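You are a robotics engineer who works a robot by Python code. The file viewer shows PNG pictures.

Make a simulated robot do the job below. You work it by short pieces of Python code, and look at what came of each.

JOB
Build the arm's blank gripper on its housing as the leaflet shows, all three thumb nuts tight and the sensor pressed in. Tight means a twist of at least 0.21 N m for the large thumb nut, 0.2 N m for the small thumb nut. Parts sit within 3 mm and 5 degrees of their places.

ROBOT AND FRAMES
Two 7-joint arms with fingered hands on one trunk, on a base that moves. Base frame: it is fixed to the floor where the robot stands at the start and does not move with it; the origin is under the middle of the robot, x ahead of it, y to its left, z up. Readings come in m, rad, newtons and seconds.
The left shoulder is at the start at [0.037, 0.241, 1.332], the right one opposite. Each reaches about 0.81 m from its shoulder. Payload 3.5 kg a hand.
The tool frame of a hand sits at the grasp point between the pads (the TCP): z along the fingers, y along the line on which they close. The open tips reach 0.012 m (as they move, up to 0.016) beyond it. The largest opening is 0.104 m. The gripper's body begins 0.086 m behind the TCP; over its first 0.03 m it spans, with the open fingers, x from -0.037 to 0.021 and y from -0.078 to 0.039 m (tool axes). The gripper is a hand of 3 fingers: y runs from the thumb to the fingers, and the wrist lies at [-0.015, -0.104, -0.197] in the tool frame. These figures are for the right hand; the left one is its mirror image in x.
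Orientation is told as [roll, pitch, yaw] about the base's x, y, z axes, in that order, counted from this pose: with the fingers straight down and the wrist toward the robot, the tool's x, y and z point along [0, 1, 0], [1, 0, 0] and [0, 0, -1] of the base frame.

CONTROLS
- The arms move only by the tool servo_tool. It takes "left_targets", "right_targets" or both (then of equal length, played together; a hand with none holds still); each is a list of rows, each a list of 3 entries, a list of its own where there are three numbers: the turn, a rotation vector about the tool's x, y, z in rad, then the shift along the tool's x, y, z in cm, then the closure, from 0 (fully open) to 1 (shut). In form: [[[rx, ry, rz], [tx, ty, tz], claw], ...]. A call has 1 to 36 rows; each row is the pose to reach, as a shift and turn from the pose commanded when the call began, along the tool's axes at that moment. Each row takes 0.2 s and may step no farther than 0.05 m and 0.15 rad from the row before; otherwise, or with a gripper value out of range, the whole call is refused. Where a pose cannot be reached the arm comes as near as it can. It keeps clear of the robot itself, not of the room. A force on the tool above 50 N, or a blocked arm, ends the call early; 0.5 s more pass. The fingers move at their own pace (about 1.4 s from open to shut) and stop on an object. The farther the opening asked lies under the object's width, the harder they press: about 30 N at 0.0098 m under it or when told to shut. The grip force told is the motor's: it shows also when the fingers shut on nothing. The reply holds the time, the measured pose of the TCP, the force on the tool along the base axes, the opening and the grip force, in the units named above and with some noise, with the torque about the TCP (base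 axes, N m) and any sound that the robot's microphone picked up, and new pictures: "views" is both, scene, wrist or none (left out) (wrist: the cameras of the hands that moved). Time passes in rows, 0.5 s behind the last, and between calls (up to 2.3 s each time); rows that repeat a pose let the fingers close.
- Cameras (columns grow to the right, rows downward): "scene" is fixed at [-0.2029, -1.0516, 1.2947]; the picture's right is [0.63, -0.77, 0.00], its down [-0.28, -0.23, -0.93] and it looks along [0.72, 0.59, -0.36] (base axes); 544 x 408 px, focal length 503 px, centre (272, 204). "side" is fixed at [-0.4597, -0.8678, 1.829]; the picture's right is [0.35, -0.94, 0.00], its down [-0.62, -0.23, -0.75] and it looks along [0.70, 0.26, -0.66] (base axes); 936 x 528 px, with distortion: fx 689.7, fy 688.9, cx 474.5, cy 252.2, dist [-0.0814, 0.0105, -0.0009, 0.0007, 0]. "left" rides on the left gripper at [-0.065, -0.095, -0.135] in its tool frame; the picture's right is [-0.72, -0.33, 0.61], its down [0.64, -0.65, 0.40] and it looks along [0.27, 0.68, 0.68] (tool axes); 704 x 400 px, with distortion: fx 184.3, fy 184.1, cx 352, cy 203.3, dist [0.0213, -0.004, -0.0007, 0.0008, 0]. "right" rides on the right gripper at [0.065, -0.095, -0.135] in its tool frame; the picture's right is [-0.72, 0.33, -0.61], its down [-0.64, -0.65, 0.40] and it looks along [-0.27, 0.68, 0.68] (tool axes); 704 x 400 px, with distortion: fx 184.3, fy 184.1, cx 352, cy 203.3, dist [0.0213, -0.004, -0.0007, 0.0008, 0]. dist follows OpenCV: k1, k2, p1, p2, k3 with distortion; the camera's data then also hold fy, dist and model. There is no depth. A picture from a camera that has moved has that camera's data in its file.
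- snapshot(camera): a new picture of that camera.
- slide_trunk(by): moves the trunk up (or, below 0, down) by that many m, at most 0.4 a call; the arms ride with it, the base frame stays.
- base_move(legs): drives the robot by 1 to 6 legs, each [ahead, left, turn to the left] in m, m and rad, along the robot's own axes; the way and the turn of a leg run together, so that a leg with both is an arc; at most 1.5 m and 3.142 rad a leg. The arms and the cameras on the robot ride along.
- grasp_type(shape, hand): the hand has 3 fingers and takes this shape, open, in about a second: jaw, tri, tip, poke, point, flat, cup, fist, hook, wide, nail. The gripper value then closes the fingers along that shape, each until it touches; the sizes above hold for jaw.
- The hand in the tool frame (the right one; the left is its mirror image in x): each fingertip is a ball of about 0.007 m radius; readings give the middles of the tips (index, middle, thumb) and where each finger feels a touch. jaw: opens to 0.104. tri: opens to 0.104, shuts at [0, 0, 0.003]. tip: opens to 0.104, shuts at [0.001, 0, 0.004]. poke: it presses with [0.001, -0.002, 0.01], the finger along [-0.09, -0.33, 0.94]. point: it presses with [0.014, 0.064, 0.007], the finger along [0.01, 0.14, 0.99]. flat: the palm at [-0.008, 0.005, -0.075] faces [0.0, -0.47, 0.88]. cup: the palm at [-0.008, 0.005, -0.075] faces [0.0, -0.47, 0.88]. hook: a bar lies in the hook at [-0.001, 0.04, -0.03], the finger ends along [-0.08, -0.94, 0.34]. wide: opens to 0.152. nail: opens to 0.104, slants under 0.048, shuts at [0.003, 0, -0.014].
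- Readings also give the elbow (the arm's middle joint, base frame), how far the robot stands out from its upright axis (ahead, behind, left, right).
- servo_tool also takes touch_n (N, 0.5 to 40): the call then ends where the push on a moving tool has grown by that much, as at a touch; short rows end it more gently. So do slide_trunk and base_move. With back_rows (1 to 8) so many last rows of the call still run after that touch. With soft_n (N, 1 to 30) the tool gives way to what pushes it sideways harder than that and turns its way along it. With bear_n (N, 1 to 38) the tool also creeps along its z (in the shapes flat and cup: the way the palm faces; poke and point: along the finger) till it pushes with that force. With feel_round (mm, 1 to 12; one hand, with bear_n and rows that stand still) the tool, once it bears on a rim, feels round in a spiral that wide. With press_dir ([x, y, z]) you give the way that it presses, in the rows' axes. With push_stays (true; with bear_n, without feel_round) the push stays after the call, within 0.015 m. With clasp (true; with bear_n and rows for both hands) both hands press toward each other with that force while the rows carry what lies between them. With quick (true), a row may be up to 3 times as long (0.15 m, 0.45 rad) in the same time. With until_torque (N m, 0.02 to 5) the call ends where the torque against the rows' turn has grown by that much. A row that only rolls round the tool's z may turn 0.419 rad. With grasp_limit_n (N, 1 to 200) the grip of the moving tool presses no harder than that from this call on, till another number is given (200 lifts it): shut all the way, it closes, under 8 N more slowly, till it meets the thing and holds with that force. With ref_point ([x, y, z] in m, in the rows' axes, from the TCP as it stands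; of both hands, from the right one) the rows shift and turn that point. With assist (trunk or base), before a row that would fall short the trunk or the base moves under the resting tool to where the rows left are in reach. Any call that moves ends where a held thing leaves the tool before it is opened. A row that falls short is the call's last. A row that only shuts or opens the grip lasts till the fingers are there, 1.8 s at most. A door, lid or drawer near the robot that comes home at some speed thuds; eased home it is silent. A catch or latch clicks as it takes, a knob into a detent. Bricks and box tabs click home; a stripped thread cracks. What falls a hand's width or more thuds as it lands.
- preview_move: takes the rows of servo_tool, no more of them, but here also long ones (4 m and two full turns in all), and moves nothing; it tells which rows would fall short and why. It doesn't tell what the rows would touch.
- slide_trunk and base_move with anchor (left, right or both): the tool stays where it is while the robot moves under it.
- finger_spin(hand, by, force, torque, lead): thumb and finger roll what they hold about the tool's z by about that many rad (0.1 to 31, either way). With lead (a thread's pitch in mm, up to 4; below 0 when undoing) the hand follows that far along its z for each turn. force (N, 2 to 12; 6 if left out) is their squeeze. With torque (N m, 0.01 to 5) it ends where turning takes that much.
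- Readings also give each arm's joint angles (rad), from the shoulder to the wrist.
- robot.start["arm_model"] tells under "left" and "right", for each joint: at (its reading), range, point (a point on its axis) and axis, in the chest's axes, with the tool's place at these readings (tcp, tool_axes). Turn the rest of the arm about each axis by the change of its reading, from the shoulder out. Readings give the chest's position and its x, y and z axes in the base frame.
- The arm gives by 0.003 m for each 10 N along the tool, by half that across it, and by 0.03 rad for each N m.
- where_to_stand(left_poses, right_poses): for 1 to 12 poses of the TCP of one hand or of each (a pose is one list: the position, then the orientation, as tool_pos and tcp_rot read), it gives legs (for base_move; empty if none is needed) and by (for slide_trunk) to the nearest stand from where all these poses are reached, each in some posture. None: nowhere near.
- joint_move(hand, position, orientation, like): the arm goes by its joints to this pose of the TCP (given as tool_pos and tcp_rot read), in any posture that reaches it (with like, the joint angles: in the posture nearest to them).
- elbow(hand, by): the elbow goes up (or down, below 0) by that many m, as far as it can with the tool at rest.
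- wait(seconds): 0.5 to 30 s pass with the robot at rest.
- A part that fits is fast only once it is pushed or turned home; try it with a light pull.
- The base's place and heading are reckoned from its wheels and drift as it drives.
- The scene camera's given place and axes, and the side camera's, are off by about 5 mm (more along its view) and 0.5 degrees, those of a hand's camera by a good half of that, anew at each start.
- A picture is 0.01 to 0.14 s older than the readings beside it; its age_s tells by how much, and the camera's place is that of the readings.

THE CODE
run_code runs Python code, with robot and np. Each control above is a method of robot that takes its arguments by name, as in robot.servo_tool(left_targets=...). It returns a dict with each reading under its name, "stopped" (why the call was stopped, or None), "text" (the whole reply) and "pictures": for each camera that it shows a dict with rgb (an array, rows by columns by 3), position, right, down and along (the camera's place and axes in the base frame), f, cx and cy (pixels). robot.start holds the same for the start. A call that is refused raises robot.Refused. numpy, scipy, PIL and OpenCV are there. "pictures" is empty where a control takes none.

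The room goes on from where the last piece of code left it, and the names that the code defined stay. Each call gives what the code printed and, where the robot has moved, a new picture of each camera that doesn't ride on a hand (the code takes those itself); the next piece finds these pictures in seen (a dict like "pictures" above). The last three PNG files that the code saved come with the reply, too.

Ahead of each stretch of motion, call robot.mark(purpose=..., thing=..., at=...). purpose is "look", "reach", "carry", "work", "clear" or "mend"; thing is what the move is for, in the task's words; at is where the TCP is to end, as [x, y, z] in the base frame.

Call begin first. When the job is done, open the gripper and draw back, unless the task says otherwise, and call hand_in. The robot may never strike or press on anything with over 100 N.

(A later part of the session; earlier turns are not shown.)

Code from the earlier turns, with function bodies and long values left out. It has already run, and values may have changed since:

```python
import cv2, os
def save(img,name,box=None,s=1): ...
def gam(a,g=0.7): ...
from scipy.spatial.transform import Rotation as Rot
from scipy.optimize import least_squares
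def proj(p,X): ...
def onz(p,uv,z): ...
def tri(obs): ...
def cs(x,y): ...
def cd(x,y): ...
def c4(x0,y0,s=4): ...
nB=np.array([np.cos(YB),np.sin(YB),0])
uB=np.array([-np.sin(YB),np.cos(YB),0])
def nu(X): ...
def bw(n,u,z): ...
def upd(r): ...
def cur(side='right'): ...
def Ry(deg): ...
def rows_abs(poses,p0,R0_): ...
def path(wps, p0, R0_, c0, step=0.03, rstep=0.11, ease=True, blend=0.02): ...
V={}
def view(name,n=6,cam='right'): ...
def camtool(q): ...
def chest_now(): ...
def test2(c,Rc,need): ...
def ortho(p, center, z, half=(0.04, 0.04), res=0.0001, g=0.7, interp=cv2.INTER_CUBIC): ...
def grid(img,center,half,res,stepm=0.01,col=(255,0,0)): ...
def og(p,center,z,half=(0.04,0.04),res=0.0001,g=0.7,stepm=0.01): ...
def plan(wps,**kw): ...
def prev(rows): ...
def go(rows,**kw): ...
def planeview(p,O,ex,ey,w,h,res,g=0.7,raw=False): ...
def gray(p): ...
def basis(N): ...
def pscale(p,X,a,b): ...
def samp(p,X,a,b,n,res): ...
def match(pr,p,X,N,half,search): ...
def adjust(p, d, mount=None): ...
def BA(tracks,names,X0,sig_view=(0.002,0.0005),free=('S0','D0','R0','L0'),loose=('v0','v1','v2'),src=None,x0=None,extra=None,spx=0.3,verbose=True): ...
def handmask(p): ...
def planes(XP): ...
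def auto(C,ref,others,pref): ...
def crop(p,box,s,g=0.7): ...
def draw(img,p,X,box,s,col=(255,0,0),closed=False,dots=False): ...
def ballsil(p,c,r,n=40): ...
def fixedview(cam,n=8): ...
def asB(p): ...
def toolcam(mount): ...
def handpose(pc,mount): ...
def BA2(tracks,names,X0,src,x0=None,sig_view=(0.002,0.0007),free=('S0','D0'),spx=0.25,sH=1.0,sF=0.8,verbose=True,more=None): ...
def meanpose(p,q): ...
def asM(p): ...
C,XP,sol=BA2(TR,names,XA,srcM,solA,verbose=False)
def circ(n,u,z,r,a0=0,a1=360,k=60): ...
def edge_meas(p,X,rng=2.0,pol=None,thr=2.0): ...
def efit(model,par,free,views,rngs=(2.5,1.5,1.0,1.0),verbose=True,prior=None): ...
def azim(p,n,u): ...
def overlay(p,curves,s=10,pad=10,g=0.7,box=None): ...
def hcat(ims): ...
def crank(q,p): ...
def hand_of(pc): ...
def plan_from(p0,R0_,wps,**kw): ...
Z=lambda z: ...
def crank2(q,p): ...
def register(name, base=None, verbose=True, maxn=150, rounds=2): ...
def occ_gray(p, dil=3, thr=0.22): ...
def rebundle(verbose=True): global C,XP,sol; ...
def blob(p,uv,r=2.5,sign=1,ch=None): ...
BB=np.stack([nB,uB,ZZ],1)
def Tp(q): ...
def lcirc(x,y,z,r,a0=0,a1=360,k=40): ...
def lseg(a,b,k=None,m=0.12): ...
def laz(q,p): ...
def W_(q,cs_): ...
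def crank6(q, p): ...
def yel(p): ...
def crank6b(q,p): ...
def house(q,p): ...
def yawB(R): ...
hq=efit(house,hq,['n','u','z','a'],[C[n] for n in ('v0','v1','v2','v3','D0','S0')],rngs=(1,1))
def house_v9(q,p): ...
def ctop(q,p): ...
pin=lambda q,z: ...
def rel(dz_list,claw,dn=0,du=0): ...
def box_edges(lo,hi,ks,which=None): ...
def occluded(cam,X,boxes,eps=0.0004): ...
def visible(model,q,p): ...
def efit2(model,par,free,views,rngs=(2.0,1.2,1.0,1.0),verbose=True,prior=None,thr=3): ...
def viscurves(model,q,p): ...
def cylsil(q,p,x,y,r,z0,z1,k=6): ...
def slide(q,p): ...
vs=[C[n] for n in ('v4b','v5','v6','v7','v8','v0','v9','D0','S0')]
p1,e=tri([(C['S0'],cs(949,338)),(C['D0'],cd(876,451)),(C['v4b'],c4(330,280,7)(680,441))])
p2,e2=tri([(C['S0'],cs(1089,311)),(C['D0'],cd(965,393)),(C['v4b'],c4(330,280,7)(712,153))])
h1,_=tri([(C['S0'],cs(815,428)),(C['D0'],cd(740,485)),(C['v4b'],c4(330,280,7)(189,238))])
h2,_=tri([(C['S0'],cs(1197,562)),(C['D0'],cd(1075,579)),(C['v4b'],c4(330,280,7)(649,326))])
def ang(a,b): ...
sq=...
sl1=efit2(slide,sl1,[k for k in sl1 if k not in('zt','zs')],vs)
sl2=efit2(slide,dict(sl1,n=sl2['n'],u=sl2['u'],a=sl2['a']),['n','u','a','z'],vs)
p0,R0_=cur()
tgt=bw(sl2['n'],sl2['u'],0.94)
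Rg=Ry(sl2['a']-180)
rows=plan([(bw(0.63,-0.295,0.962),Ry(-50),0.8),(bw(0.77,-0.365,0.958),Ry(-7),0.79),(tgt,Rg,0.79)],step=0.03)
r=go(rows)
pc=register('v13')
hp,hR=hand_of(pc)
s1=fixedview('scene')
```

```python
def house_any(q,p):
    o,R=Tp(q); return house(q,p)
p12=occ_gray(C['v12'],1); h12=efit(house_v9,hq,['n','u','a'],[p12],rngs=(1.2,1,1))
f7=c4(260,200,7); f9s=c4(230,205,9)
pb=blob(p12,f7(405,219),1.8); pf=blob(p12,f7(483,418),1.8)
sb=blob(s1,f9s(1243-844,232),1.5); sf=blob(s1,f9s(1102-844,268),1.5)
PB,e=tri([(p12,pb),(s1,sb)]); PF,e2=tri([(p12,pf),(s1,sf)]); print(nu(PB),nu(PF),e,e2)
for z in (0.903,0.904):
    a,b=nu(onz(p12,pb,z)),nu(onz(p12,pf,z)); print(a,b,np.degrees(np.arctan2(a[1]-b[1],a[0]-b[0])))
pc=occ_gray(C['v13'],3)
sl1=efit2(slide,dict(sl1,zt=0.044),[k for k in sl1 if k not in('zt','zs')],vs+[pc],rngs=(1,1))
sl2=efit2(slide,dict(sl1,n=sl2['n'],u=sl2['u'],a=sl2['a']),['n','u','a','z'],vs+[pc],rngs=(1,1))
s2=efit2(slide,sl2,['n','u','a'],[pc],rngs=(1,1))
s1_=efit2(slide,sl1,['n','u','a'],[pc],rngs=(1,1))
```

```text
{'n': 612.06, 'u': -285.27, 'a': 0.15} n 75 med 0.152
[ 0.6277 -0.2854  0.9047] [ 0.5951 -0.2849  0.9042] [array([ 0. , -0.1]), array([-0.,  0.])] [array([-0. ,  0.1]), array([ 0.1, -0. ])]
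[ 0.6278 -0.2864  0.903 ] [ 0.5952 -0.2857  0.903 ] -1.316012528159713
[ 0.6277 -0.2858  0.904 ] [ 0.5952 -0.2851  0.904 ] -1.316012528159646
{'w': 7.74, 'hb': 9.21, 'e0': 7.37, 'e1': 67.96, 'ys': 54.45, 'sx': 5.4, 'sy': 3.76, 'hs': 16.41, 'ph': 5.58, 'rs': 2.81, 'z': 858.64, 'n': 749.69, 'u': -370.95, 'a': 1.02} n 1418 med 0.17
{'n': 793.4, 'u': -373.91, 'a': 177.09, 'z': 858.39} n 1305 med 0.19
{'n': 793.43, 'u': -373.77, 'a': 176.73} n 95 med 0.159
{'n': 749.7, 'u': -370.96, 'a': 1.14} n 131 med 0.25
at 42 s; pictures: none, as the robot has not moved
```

```python
Rg=Ry(-3.0); g=bw(s2['n'],s2['u'],0)-Rg@np.array([0.0003,-0.001,0])
poses=[(g+Z(z),Rg,0.79) for z in (0.933,0.922,0.910,0.901,0.896,0.896)]+[(g+Z(0.896),Rg,1.0)]
robot.mark(purpose='reach',thing='back slide',at=(g+Z(0.896)).tolist())
r=go(rows_abs(poses,hp,hR),grasp_limit_n=22); print(r['right_fingertips'])
v=view('v14',8); pc=register('v14'); hp,hR=hand_of(pc); print(nu(hp),yawB(hR))
s1=fixedview('scene')
save(hcat([overlay(pc,viscurves(slide,sl2,pc),10,14),overlay(s1,viscurves(slide,sl1,s1)+viscurves(slide,sl2,s1),9,14)]),'a.png')
```

```text
t=45.3 stop=None nu=[ 0.7963 -0.3732  0.8966] rpy=[0.   0.06] yawB=-2.98 F=[-0.6, -0.8, 0.0] M=[-0.01, -0.02, 0.0] gap=0.0069 gf=22.4 q=[1.873, 0.773, -2.03, 1.496, 1.063, -0.89, 1.22]
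    right_touch: [[0.0002, 0.0068, 0.0025], -, [-0.0013, -0.0049, 0.0035]]
    right joints allow a turn about the tool's z of: [1.571, -0.524]
[[0.0005, 0.0103, 0.0043], [-0.0088, -0.0031, -0.0539], [-0.0014, -0.01, 0.0023]]
v14 51 med 0.23 [ 0.03  0.08 -0.13] [-1.12  0.58 -0.02]
[ 0.7946 -0.3734  0.8961] -3.1764071445671482
at 45 s; pictures: scene, side, a.png
```

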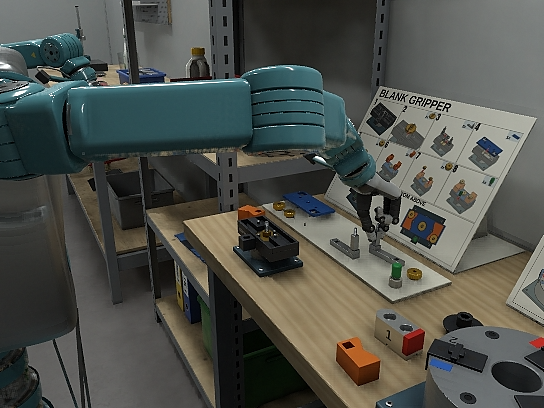

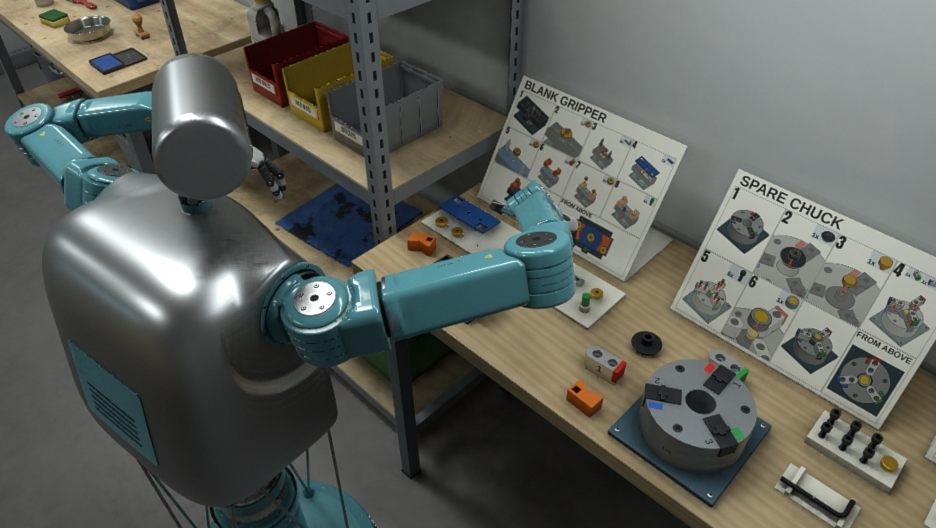

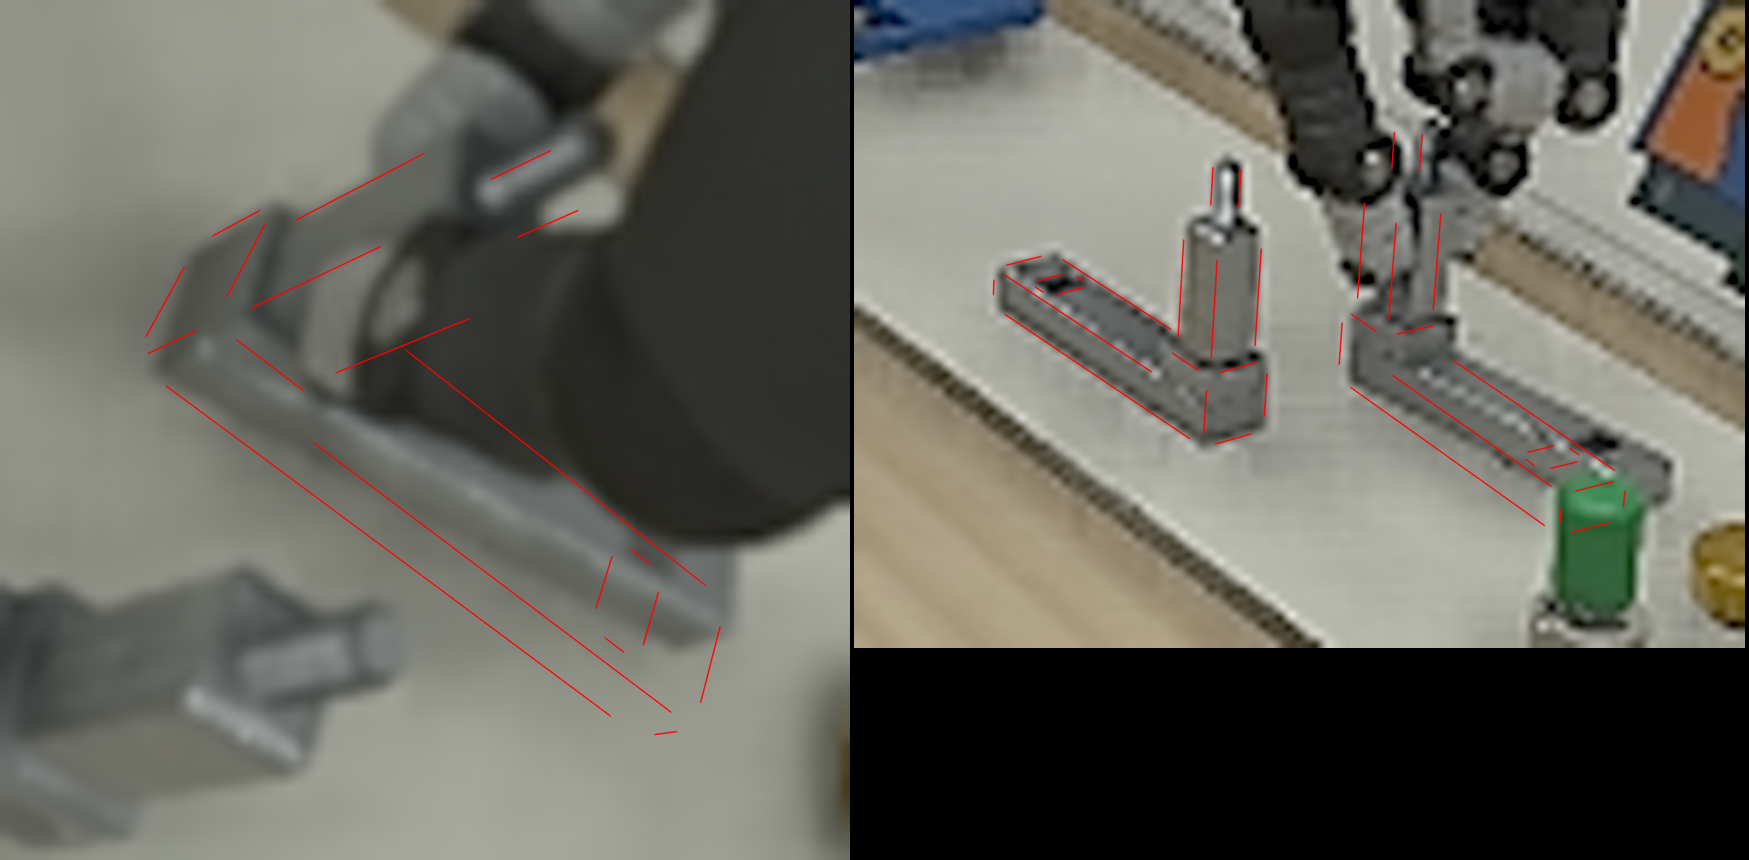

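```python
p0,R0_=cur()
robot.mark(purpose='carry',thing='back slide',at=(p0+Z(0.06)).tolist())
r=go(rel([0.004,0.014,0.03,0.048,0.06],1)); print(r['right_fingertips'])
v=view('v15',10); pc=register('v15'); hp,hR=hand_of(pc); print(nu(hp),yawB(hR))
s1=fixedview('scene',10)
q=dict(sl2,n=0.7955,u=-0.3738,z=sl2['z']+hp[2]-0.8961,a=188,an=0,au=0)
save(hcat([overlay(pc,viscurves(slide,q,pc),10,14),overlay(s1,viscurves(slide,q,s1),12,10)]),'a.png')
```

```text
t=46.8 stop=None nu=[ 0.7946 -0.3747  0.9561] rpy=[0.11 0.06] yawB=-2.98 F=[1.0, 0.2, -1.8] M=[0.0, 0.02, -0.01] gap=0.0059 gf=21.7 q=[2.004, 0.799, -2.007, 1.536, 1.18, -0.984, 1.131]
    right_touch: [[0.001, 0.0053, 0.0041], -, [0.0002, -0.0063, 0.0025]]
    right joints allow a turn about the tool's z of: [1.571, -1.571]
[[0.0005, 0.0103, 0.0043], [-0.0085, -0.002, -0.0579], [0.0002, -0.0105, 0.0031]]
v15 128 med 0.13 [-0.04  0.11 -0.07] [0.   0.36 0.36]
[ 0.7937 -0.3742  0.9563] -3.140239393806846
at 47 s; pictures: scene, side, a.png
```

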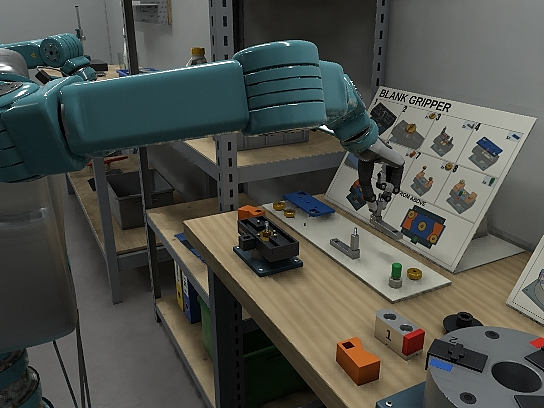

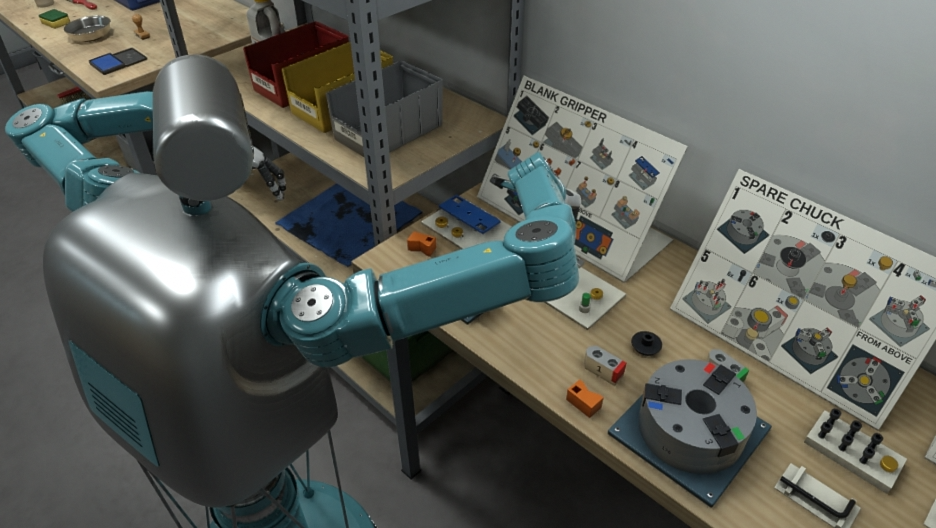

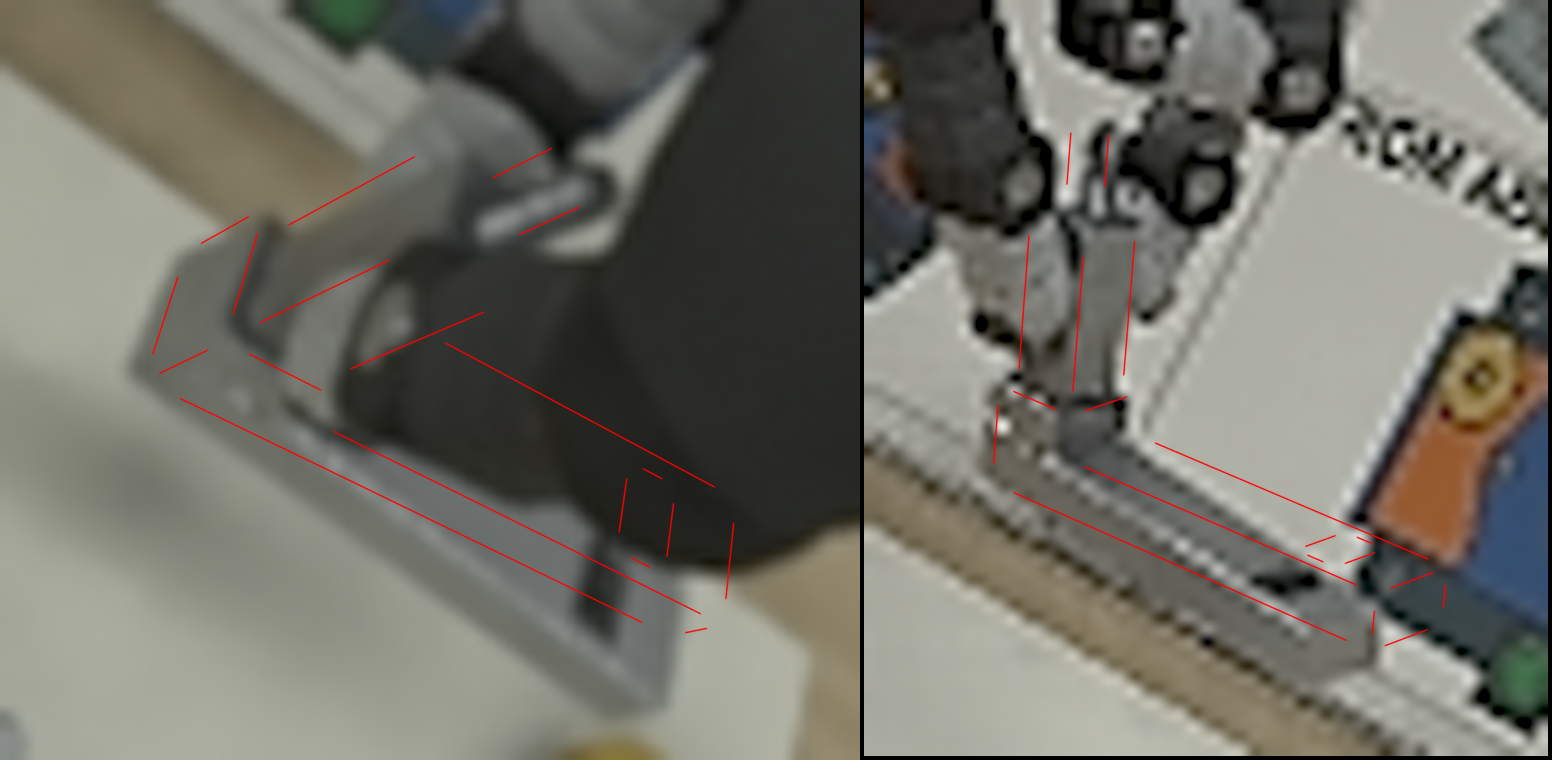

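```python
def obox(p,curves,pad):
    uv=np.concatenate([proj(p,X) for X in curves]); h,w=p['rgb'].shape[:2]
    return (max(0,int(uv[:,0].min()-pad)),max(0,int(uv[:,1].min()-pad)),min(w,int(uv[:,0].max()+pad)),min(h,int(uv[:,1].max()+pad)))
b1=obox(pc,viscurves(slide,q,pc),14); b2=obox(s1,viscurves(slide,q,s1),10)
g1=c4(b1[0],b1[1],10); g2=c4(b2[0],b2[1],12); ox=(b1[2]-b1[0])*10+4
def pfit(q,free,obs):
    def f(x):
        w=dict(q); w.update(zip(free,x)); o,R=Tp(w); return np.concatenate([proj(p,o+R@np.array(P_))[0]-uv for p,P_,uv in obs])
    s=least_squares(f,[q[k] for k in free],x_scale=[1 if k.startswith('a') else 1e-3 for k in free]); w=dict(q); w.update(zip(free,map(float,s.x))); print('pfit',s.fun.round(1)); return w
F6=['n','u','z','a','an','au']
q2=pfit(q,F6,[(pc,(0,0.0545,0.009),g1(597,590)),(pc,(0.0075,-0.0073,0),g1(132,372)),(pc,(0.0075,0.0675,0),g1(622,712)),(pc,(0,0,0.059),g1(598,185)),(s1,(0,0.0545,0.009),g2(1283-ox,582)),(s1,(0.0075,0.0675,0),g2(1320-ox,683)),(s1,(0,0,0.06),g2(1105-ox,128))])
def occ_tips(p,hp,hR,tips,r=0.010):
    occ=np.zeros(p['rgb'].shape[:2],np.uint8)
    for k in (0,2):
        for dz in (0,-0.012): cv2.fillPoly(occ,[proj(p,ballsil(p,hp+hR@(tips[k]+[0,np.sign(tips[k][1])*(-dz)*0.5,dz]),r)).round().astype(np.int32)],1)
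    p['occ']=occ; return p
def occ_hand(p,dil=2):
    # dark finger links and the thumb tip only
    a=cv2.GaussianBlur(p['rgbf'],(0,0),0.6); m=np.zeros(a.shape[:2],np.uint8); hp,hR=hand_of(p); t=p['tips'][2]
    for P_,r_ in ((t+[0,0,-0.002],0.0095),(t+[0,-0.008,-0.019],0.0105),(t+[0.002,-0.012,-0.03],0.0115),(t+[0.003,-0.016,-0.042],0.0125)):
        cv2.fillPoly(m,[proj(p,ballsil(p,hp+hR@P_,r_)).round().astype(np.int32)],1)
    cv2.fillPoly(m,[np.array([[366,240],[372,222],[385,205],[405,195],[440,185],[440,245],[392,266],[375,271],[362,262]])],1)
    p['occ']=cv2.dilate(m,np.ones((2*dil+1,2*dil+1),np.uint8)); return p
occ_hand(pc,1); occ_tips(s1,hp,hR,pc['tips'],0.009)
q3=efit2(slide,q2,F6,[pc,s1],rngs=(1.5,1,1))
def intool(q,hp,hR):
    o,R=Tp(q); return hR.T@(o-hp),hR.T@R
print(intool(q3,hp,hR))
im=overlay(pc,viscurves(slide,q3,pc),10,14,box=b1); m=cv2.resize(pc['occ'][b1[1]:b1[3],b1[0]:b1[2]],None,fx=10,fy=10,interpolation=cv2.INTER_NEAREST); im[m>0,2]=np.minimum(255,im[m>0,2].astype(int)+50)
save(hcat([im,overlay(s1,viscurves(slide,q3,s1),12,10)]),'a.png')
```

```text
pfit [ 1.1 -0.4 -0.2  0.2 -0.7  0.  -0.2  0.1  1.   0.1 -1.2  0.1  0.1 -0.1]
{'n': 793.26, 'u': -372.02, 'z': 919.25, 'a': 180.52, 'an': 4.79, 'au': 2.59} n 184 med 0.19
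(array([ 0.0021, -0.0005,  0.0371]), array([[-0.0655, -0.9946, -0.0799],
       [-0.997 ,  0.0619,  0.0467],
       [-0.0415,  0.0827, -0.9957]]))
at 47 s; pictures: a.png
```

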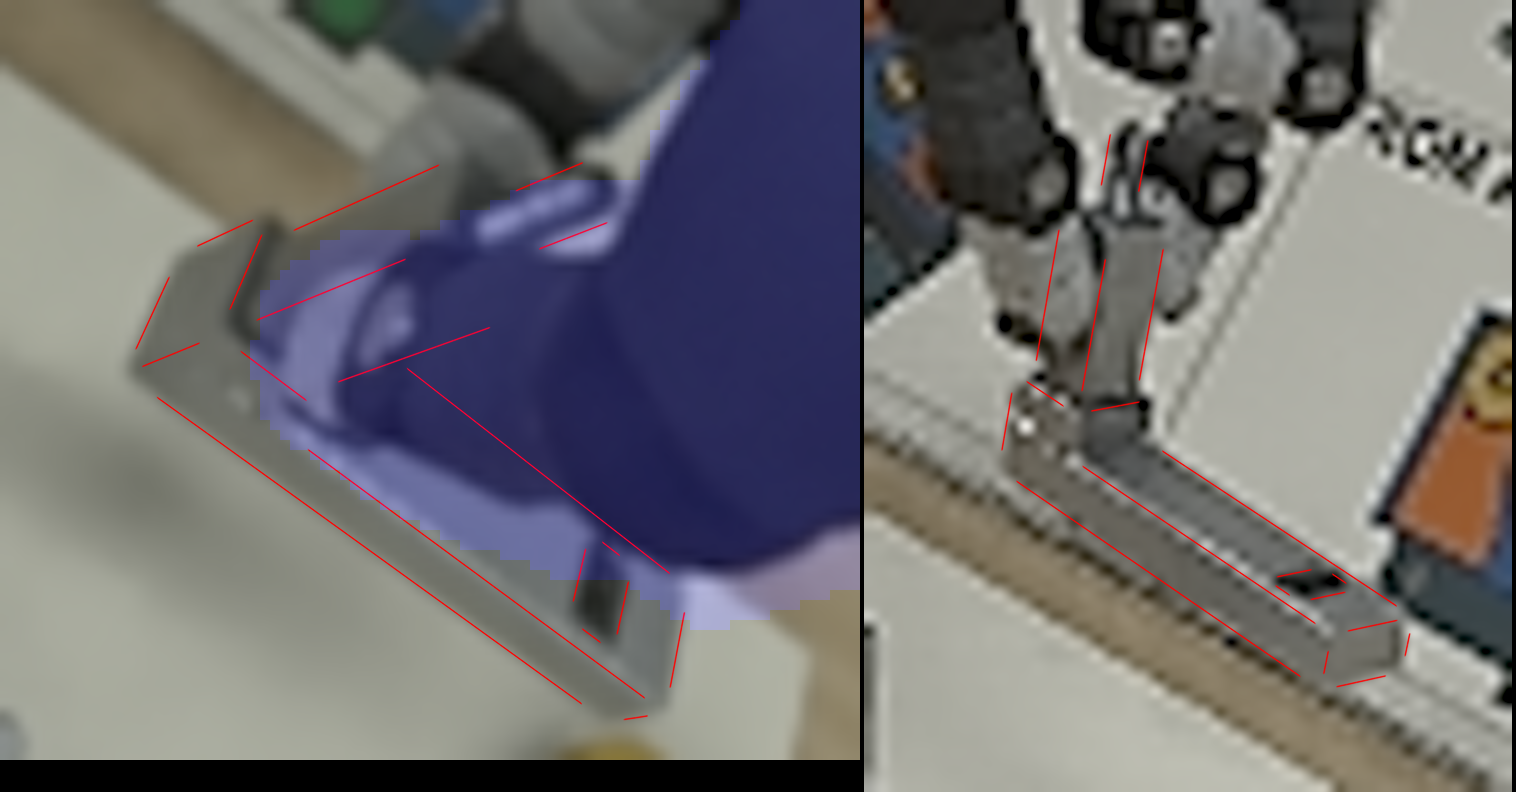

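```python
def tool_for(qt,IT):
    o,R=Tp(qt); Rt=R@IT[1].T; return o-Rt@IT[0],Rt
IT=intool(q3,hp,hR)
T2=dict(sl2,n=0.6277,u=-0.2312,z=0.8985,a=179.75,an=0,au=0)
pt,Rt=tool_for(dict(T2,z=0.916),IT)
rows=plan_from(hp,hR,[(hp+Z(0.022)-0.012*nB+0.01*uB,Rt,1),(pt+Z(0.024)+0.022*nB-0.015*uB,Rt,1),(pt,Rt,1)],step=0.022,blend=0.012)
t=prev(rows)
if 'every row' in t['text']:
    robot.mark(purpose='carry',thing='back slide',at=pt.tolist())
    r=go(rows); print(r['right_fingertips'],nu(np.array(r['right_elbow'])))
    v=view('v16',10); pc=register('v16'); hp,hR=hand_of(pc); print(nu(hp),yawB(hR))
    s1=fixedview('scene',10)
def fromtool(q,IT,hp,hR):
    o=nu(hp+hR@IT[0]); R=BB.T@hR@IT[1]; zz=R[:,2]; ax=np.cross([0,0,1],zz); rv=ax/np.linalg.norm(ax)*np.arccos(zz[2]) if np.linalg.norm(ax)>1e-9 else np.zeros(3)
    Rz=Rot.from_rotvec(rv).as_matrix().T@R; a=np.degrees(np.arctan2(Rz[1,0],Rz[0,0])); a+=360*round((q.get('a',0)-a)/360)
    return dict(q,n=o[0],u=o[1],z=o[2],a=a,an=np.degrees(rv[0]),au=np.degrees(rv[1]))
q=fromtool(q3,IT,hp,hR)
save(hcat([overlay(pc,viscurves(slide,q,pc),10,14,0.6),overlay(s1,viscurves(slide,q,s1),12,10,0.6)]),'a.png'); save(gam(v['rgb']),'b.png',s=2)
```

```text
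12 ['every row is in reach']
t=49.7 stop=None nu=[ 0.6269 -0.2303  0.9527] rpy=[-4.64 -3.09] yawB=-3.44 F=[1.8, 0.1, -1.1] M=[0.02, -0.05, 0.06] gap=0.0059 gf=22.0 q=[2.061, 0.506, -1.991, 2.115, 1.018, -1.464, 1.885]
    right_touch: [[0.0011, 0.0063, 0.0044], -, [0.0017, -0.0064, 0.0028]]
    right joints allow a turn about the tool's z of: [1.571, -4.189]
[[0.0005, 0.0103, 0.0043], [-0.0085, -0.002, -0.0579], [0.0019, -0.0098, 0.0035]] [ 0.5157 -0.4889  1.2394]
v16 284 med 0.07 [ 0.02  0.08 -0.01] [ 0.01 -0.84  0.4 ]
[ 0.6266 -0.2313  0.9528] -3.473221229677969
at 50 s; pictures: scene, side, a.png, b.png
```

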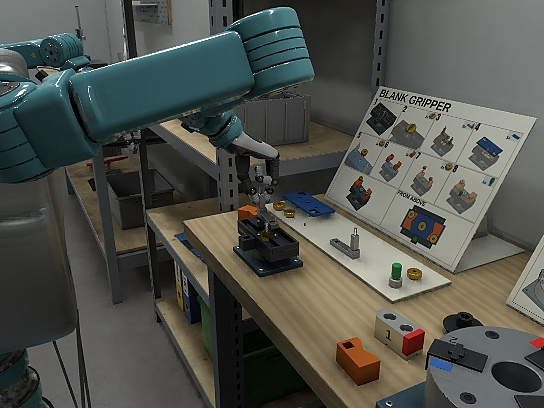

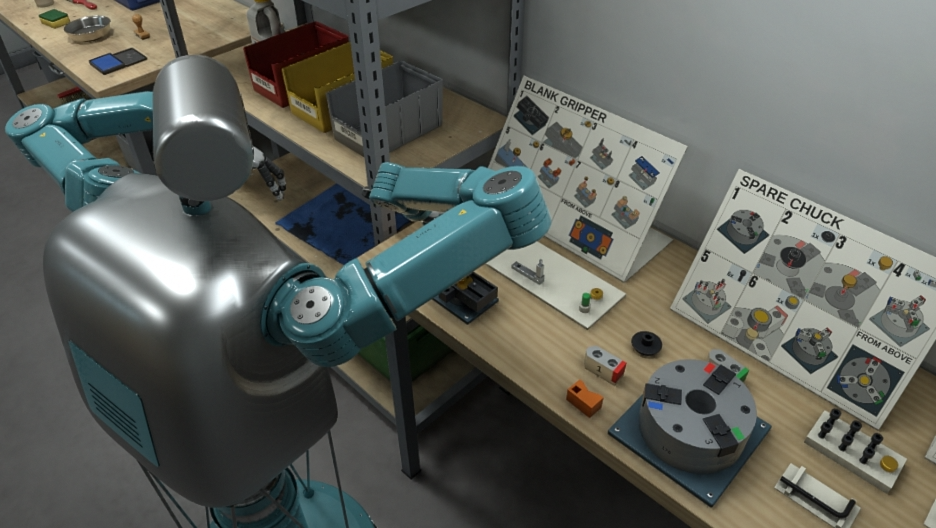

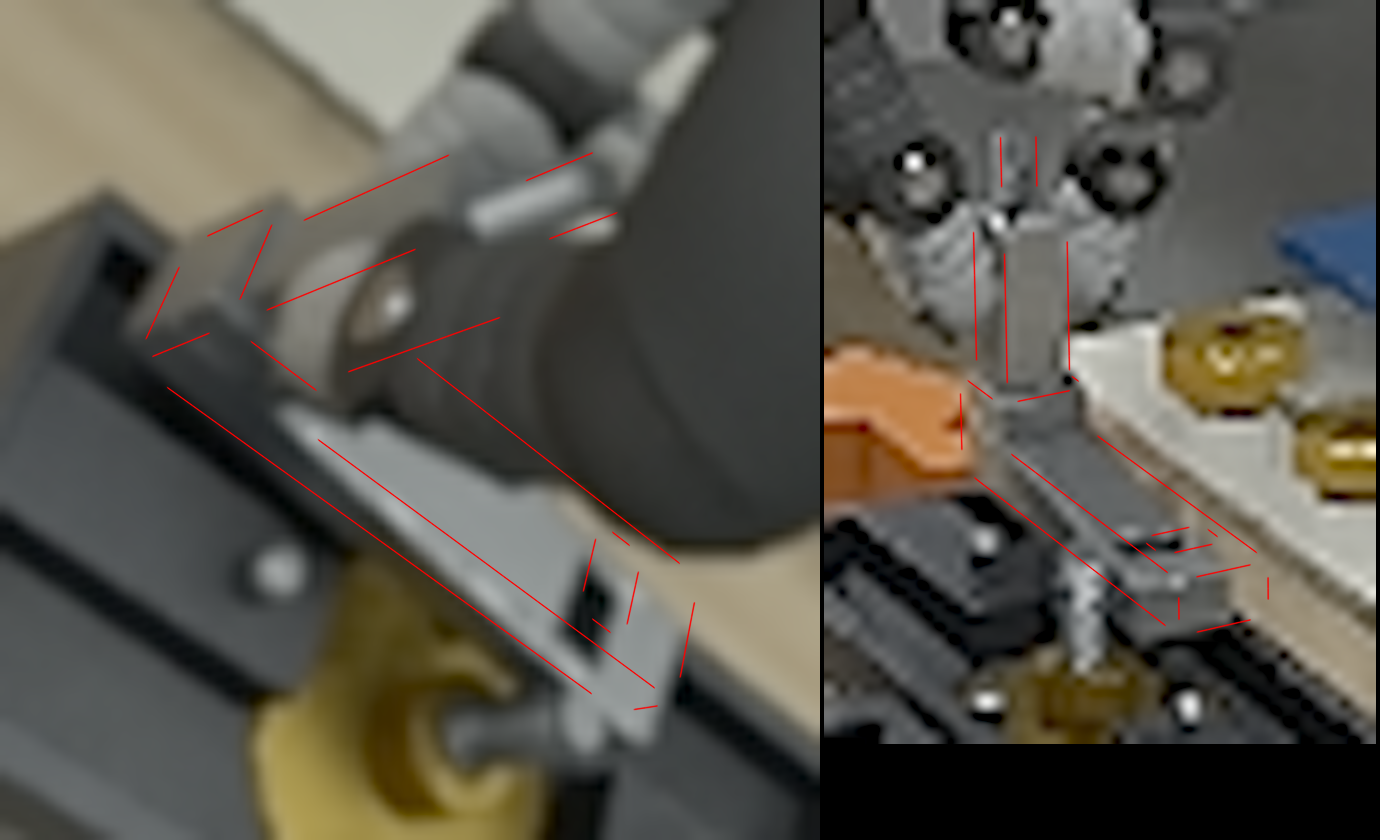

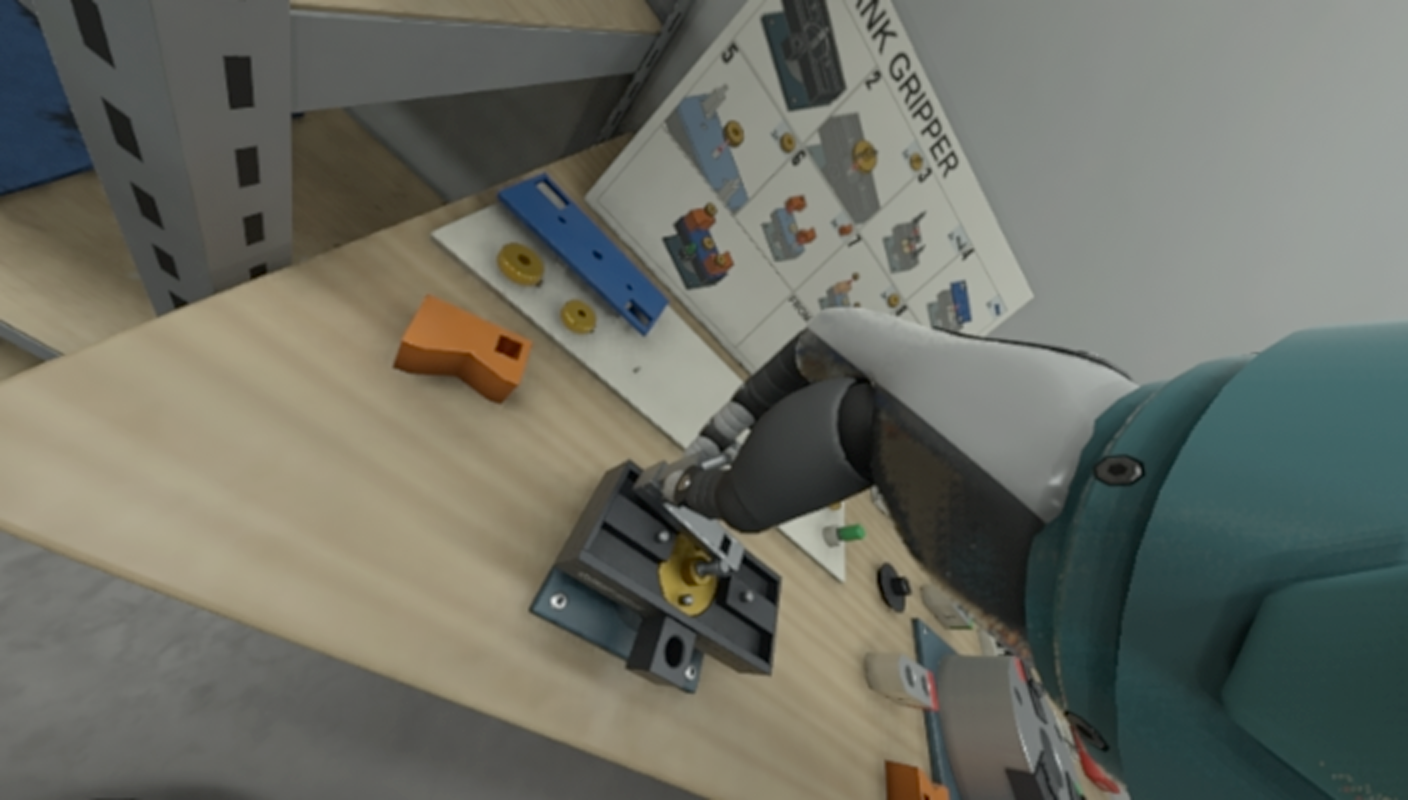

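```python
b1=obox(pc,viscurves(slide,q,pc),14); b2=obox(s1,viscurves(slide,q,s1),10)
g1=c4(b1[0],b1[1],10); g2=c4(b2[0],b2[1],12); ox=(b1[2]-b1[0])*10+4
q2=pfit(q,F6,[(pc,(0,0.0545,0.009),g1(588,615)),(pc,(0.0075,-0.0073,0),g1(125,335)),(pc,(0.0075,0.0675,0.009),g1(650,745)),(pc,(0,0,0.059),g1(595,177)),(s1,(0,0.0545,0.009),g2(1153-ox,541)),(s1,(-0.0075,0.0675,0),g2(1225-ox,618)),(s1,(0,0,0.06),g2(1015-ox,128))])
occ_hand(pc,0); occ_tips(s1,hp,hR,pc['tips'],0.009)
q3=efit2(slide,q2,F6,[pc,s1],rngs=(1.2,1,0.8))
IT=intool(q3,hp,hR); print(IT)
def house_part(idx): 
    def m(q,p):
        c=house(q,p); return [c[i] for i in idx]
    return m
hm=house_part([1,2,3,4,6,7,10,11,12,13,14,15]); h16=efit(hm,hq,['n','u','a'],[pc],rngs=(1.2,1,1))
save(hcat([overlay(pc,viscurves(slide,q3,pc),10,14,0.6),overlay(s1,viscurves(slide,q3,s1),12,10,0.6)]),'a.png')
save(overlay(pc,hm(h16,pc),8,10,0.55),'b.png')
```

```text
pfit [ 0.4  0.1  0.2  0.2 -0.4 -0.1 -0.  -0.2 -0.3  0.3  0.3  0.2 -0.3 -0.2]
{'n': 629.38, 'u': -231.15, 'z': 915.0, 'a': 173.98, 'an': -0.37, 'au': -2.93} n 223 med 0.201
(array([0.0034, 0.0008, 0.0378]), array([[ 0.0441, -0.996 , -0.0776],
       [-0.999 , -0.0443,  0.0014],
       [-0.0048,  0.0774, -0.997 ]]))
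{'n': 611.17, 'u': -285.87, 'a': -0.13} n 143 med 0.175
at 50 s; pictures: a.png, b.png
```

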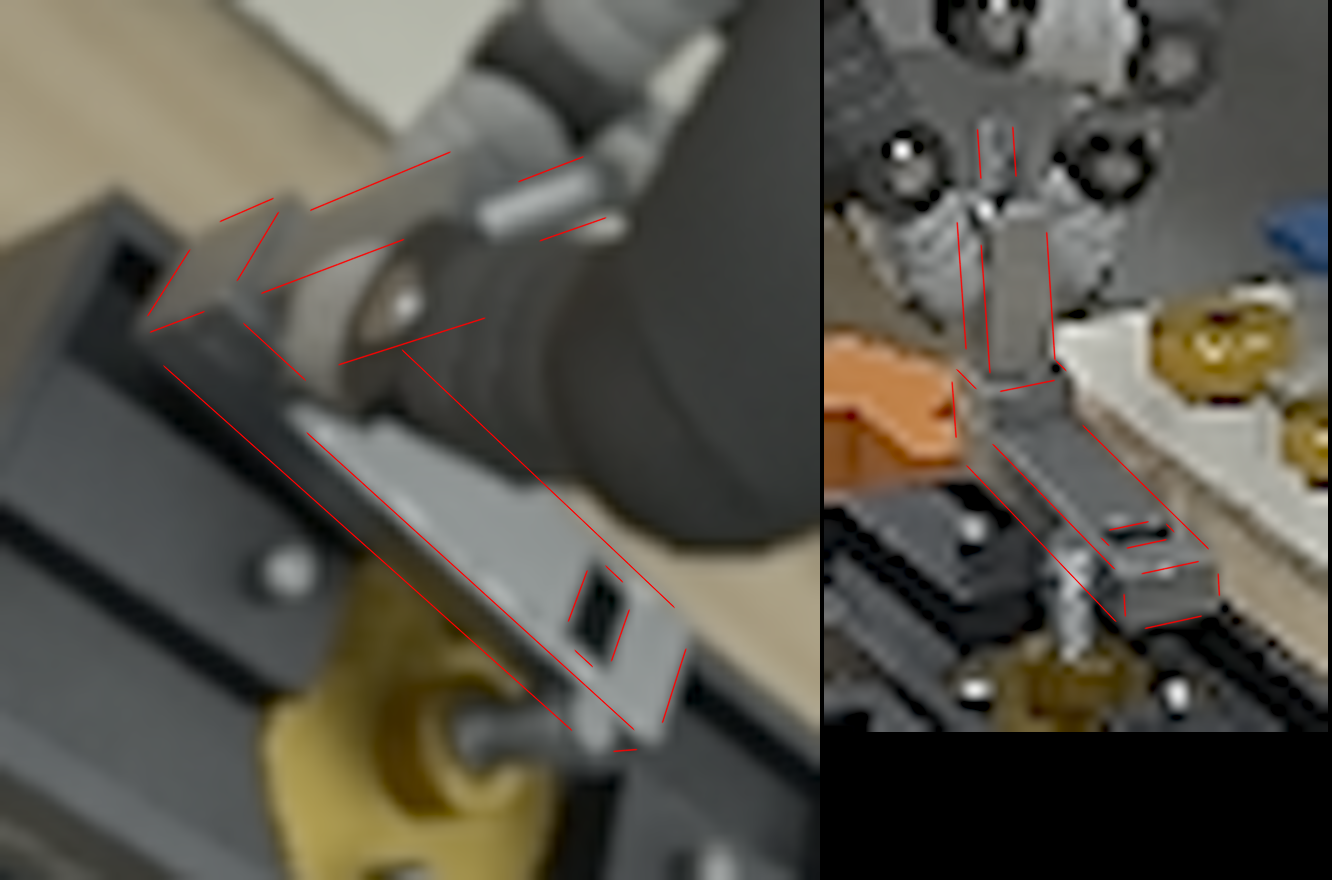

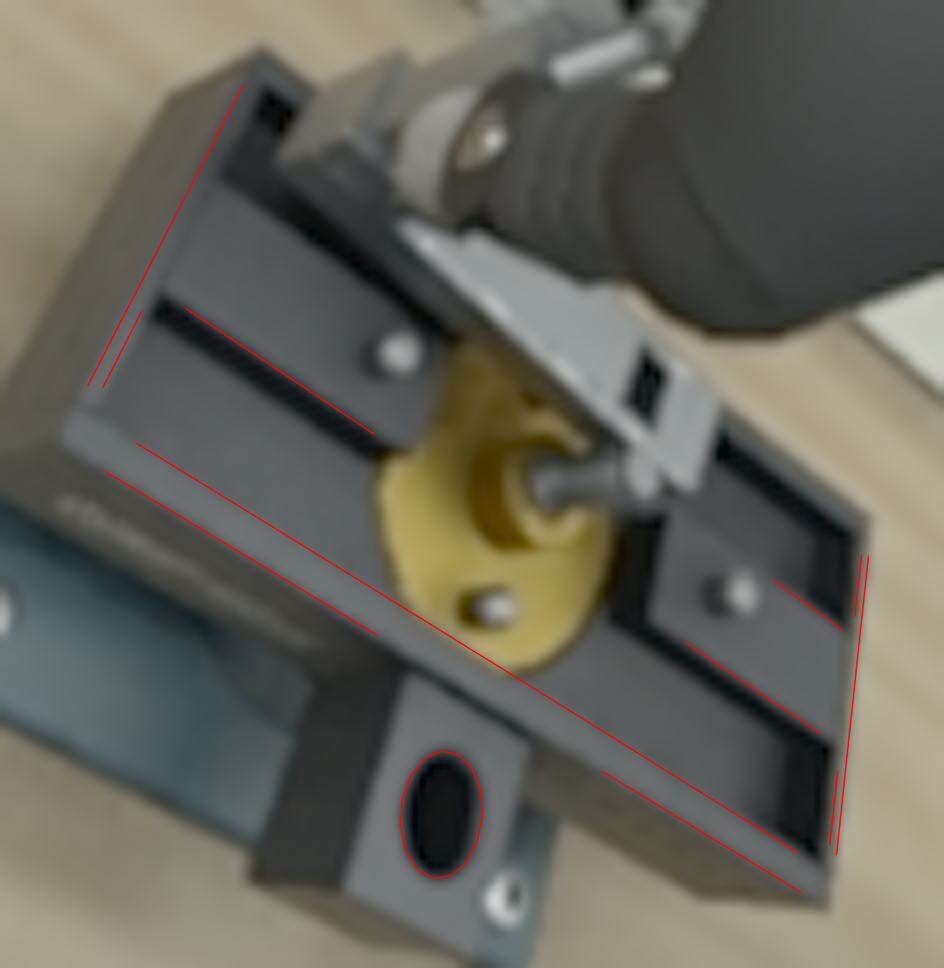

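```python
T2=dict(sl2,n=0.6275,u=-0.2313,z=0.8985,a=179.8,an=0,au=0)
def move_part(qlist,IT,hp,hR,claw=1.0,**kw):
    return go(rows_abs([tool_for(q_,IT)+(claw,) for q_ in qlist],hp,hR),**kw)
def lerp(a,b,t): return {k:a[k]+(b[k]-a[k])*t for k in a if k in b}
def look_slide(name,q,IT,mode='back'):
    global pc,s1,hp,hR
    v=view(name,10); pc=register(name); hp,hR=hand_of(pc); s1=fixedview('scene',10)
    q=fromtool(q,IT,hp,hR); occ_hand(pc,0); occ_tips(s1,hp,hR,pc['tips'],0.009)
    print('pred',{k:round(q[k]*(1 if k[0]=='a' else 1000),2) for k in F6})
    q=efit2(slide,q,F6,[pc,s1],rngs=(1.5,1.2,0.8))
    save(hcat([overlay(pc,viscurves(slide,q,pc),10,14,0.6),overlay(s1,viscurves(slide,q,s1),12,10,0.6)]),'a.png')
    return q,intool(q,hp,hR)
qt=dict(T2,z=0.9097,an=-2.5)
robot.mark(purpose='carry',thing='back slide',at=tool_for(T2,IT)[0].tolist())
r=move_part([lerp(q3,dict(qt,z=0.914),0.4),lerp(q3,dict(qt,z=0.912),0.85),qt],IT,hp,hR); print(r['right_fingertips'])
q3,IT=look_slide('v17',q3,IT)
```

```text
t=50.7 stop=None nu=[ 0.6269 -0.2297  0.9455] rpy=[-6.82  0.29] yawB=2.23 F=[1.2, -0.3, -0.2] M=[0.01, -0.03, 0.0] gap=0.006 gf=22.0 q=[2.056, 0.517, -1.991, 2.082, 1.051, -1.401, 1.74]
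    right_touch: [[0.0014, 0.0056, 0.0041], -, [0.0015, -0.0062, 0.0027]]
    right joints allow a turn about the tool's z of: [1.745, -4.014]
[[0.0005, 0.0103, 0.0043], [-0.0085, -0.002, -0.0579], [0.0019, -0.0098, 0.0035]]
v17 289 med 0.07 [-0.    0.09 -0.  ] [-0.23 -0.04  1.06]
pred {'n': np.float64(627.36), 'u': np.float64(-231.28), 'z': np.float64(908.83), 'a': np.float64(179.75), 'an': np.float64(-2.44), 'au': np.float64(0.31)}
{'n': 627.1, 'u': -229.8, 'z': 908.7, 'a': 178.79, 'an': -0.09, 'au': 0.09} n 193 med 0.255
at 51 s; pictures: scene, side, a.png
```

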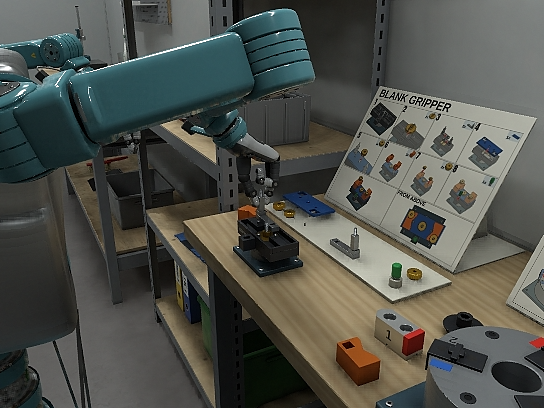

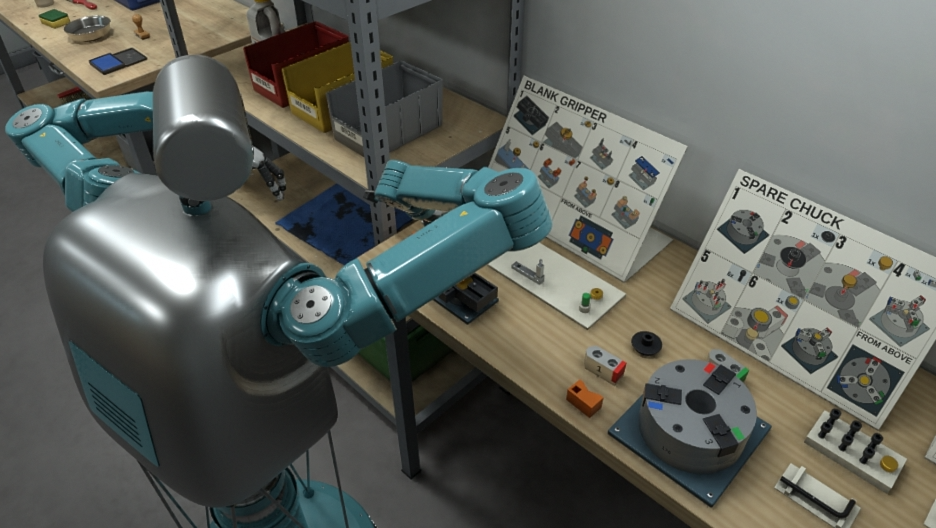

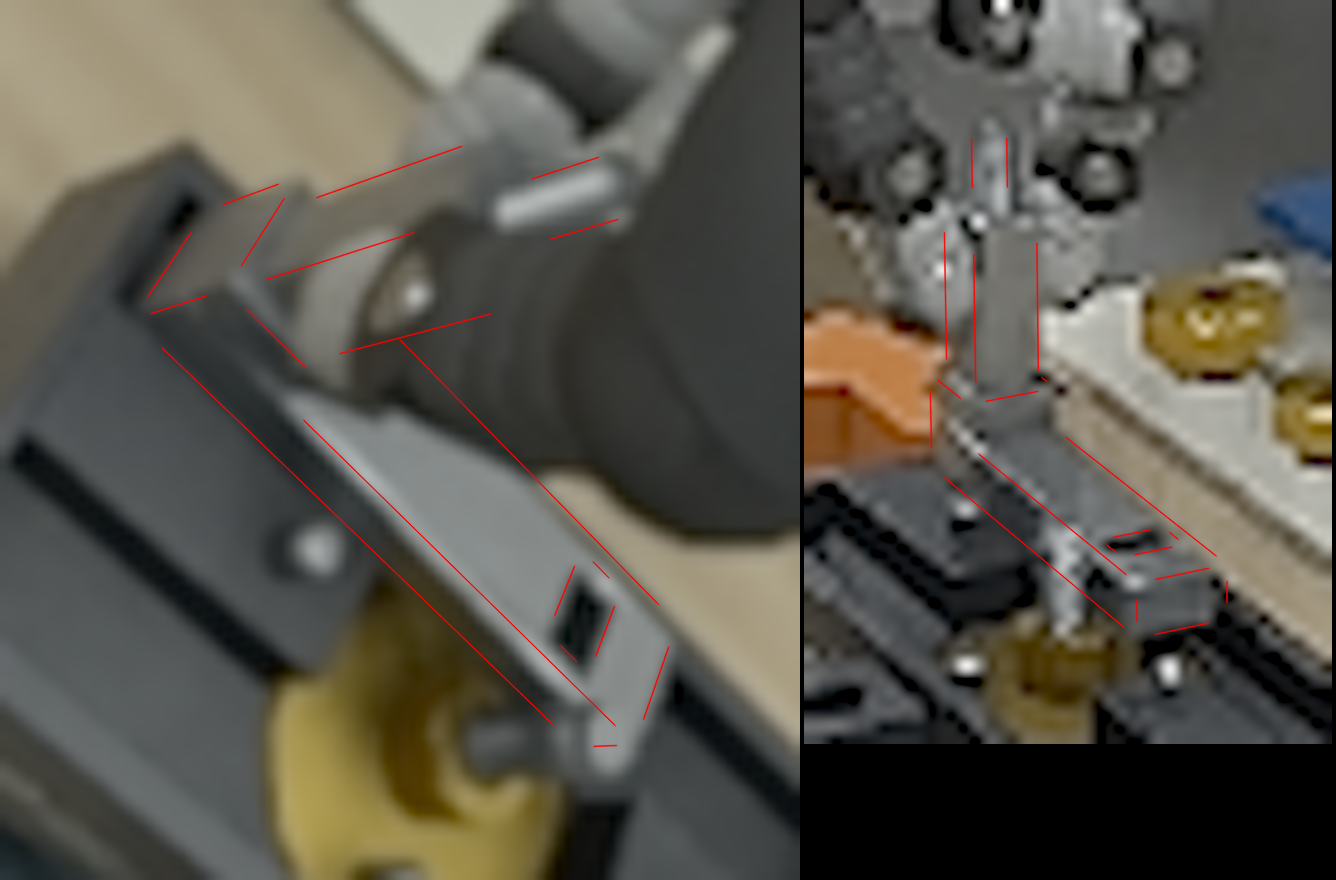

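```python
bx=(310,215,385,295)
ims=[]
for n in ('v15','v16','v17'):
    im=crop(V[n],bx,7,0.6)
    for x in range(0,im.shape[1],70): im[::4,x]=(255,0,0)
    for y in range(0,im.shape[0],70): im[y,::4]=(255,0,0)
    ims.append(im)
save(hcat(ims),'a.png')
for n in ('v15','v16','v17'):
    p=V[n]; print(n,blob(p,(363,273),2.5,-1,(1,1,1)),blob(p,(358,231),3,1,(1,1,1)))
qp=fromtool(q3,IT,hp,hR)
sh=blob(pc,(363,273),2.5,-1,(1,1,1)); ss=blob(s1,proj(s1,W_(qp,[np.array([[0,0.0545,0.009]])])[0])[0],1.6,-1,(1,1,1))
X,e=tri([(pc,sh),(s1,ss)]); print(nu(X),e)
```

```text
v15 [363.9194 269.5085] [354.7017 231.6793]
v16 [362.7713 270.3066] [355.3813 230.6913]
v17 [359.6886 272.6624] [357.4795 230.7892]
[ 0.6253 -0.2837  0.918 ] [array([-0.1,  0.1]), array([ 0.1, -0.1])]
at 51 s; pictures: a.png
```

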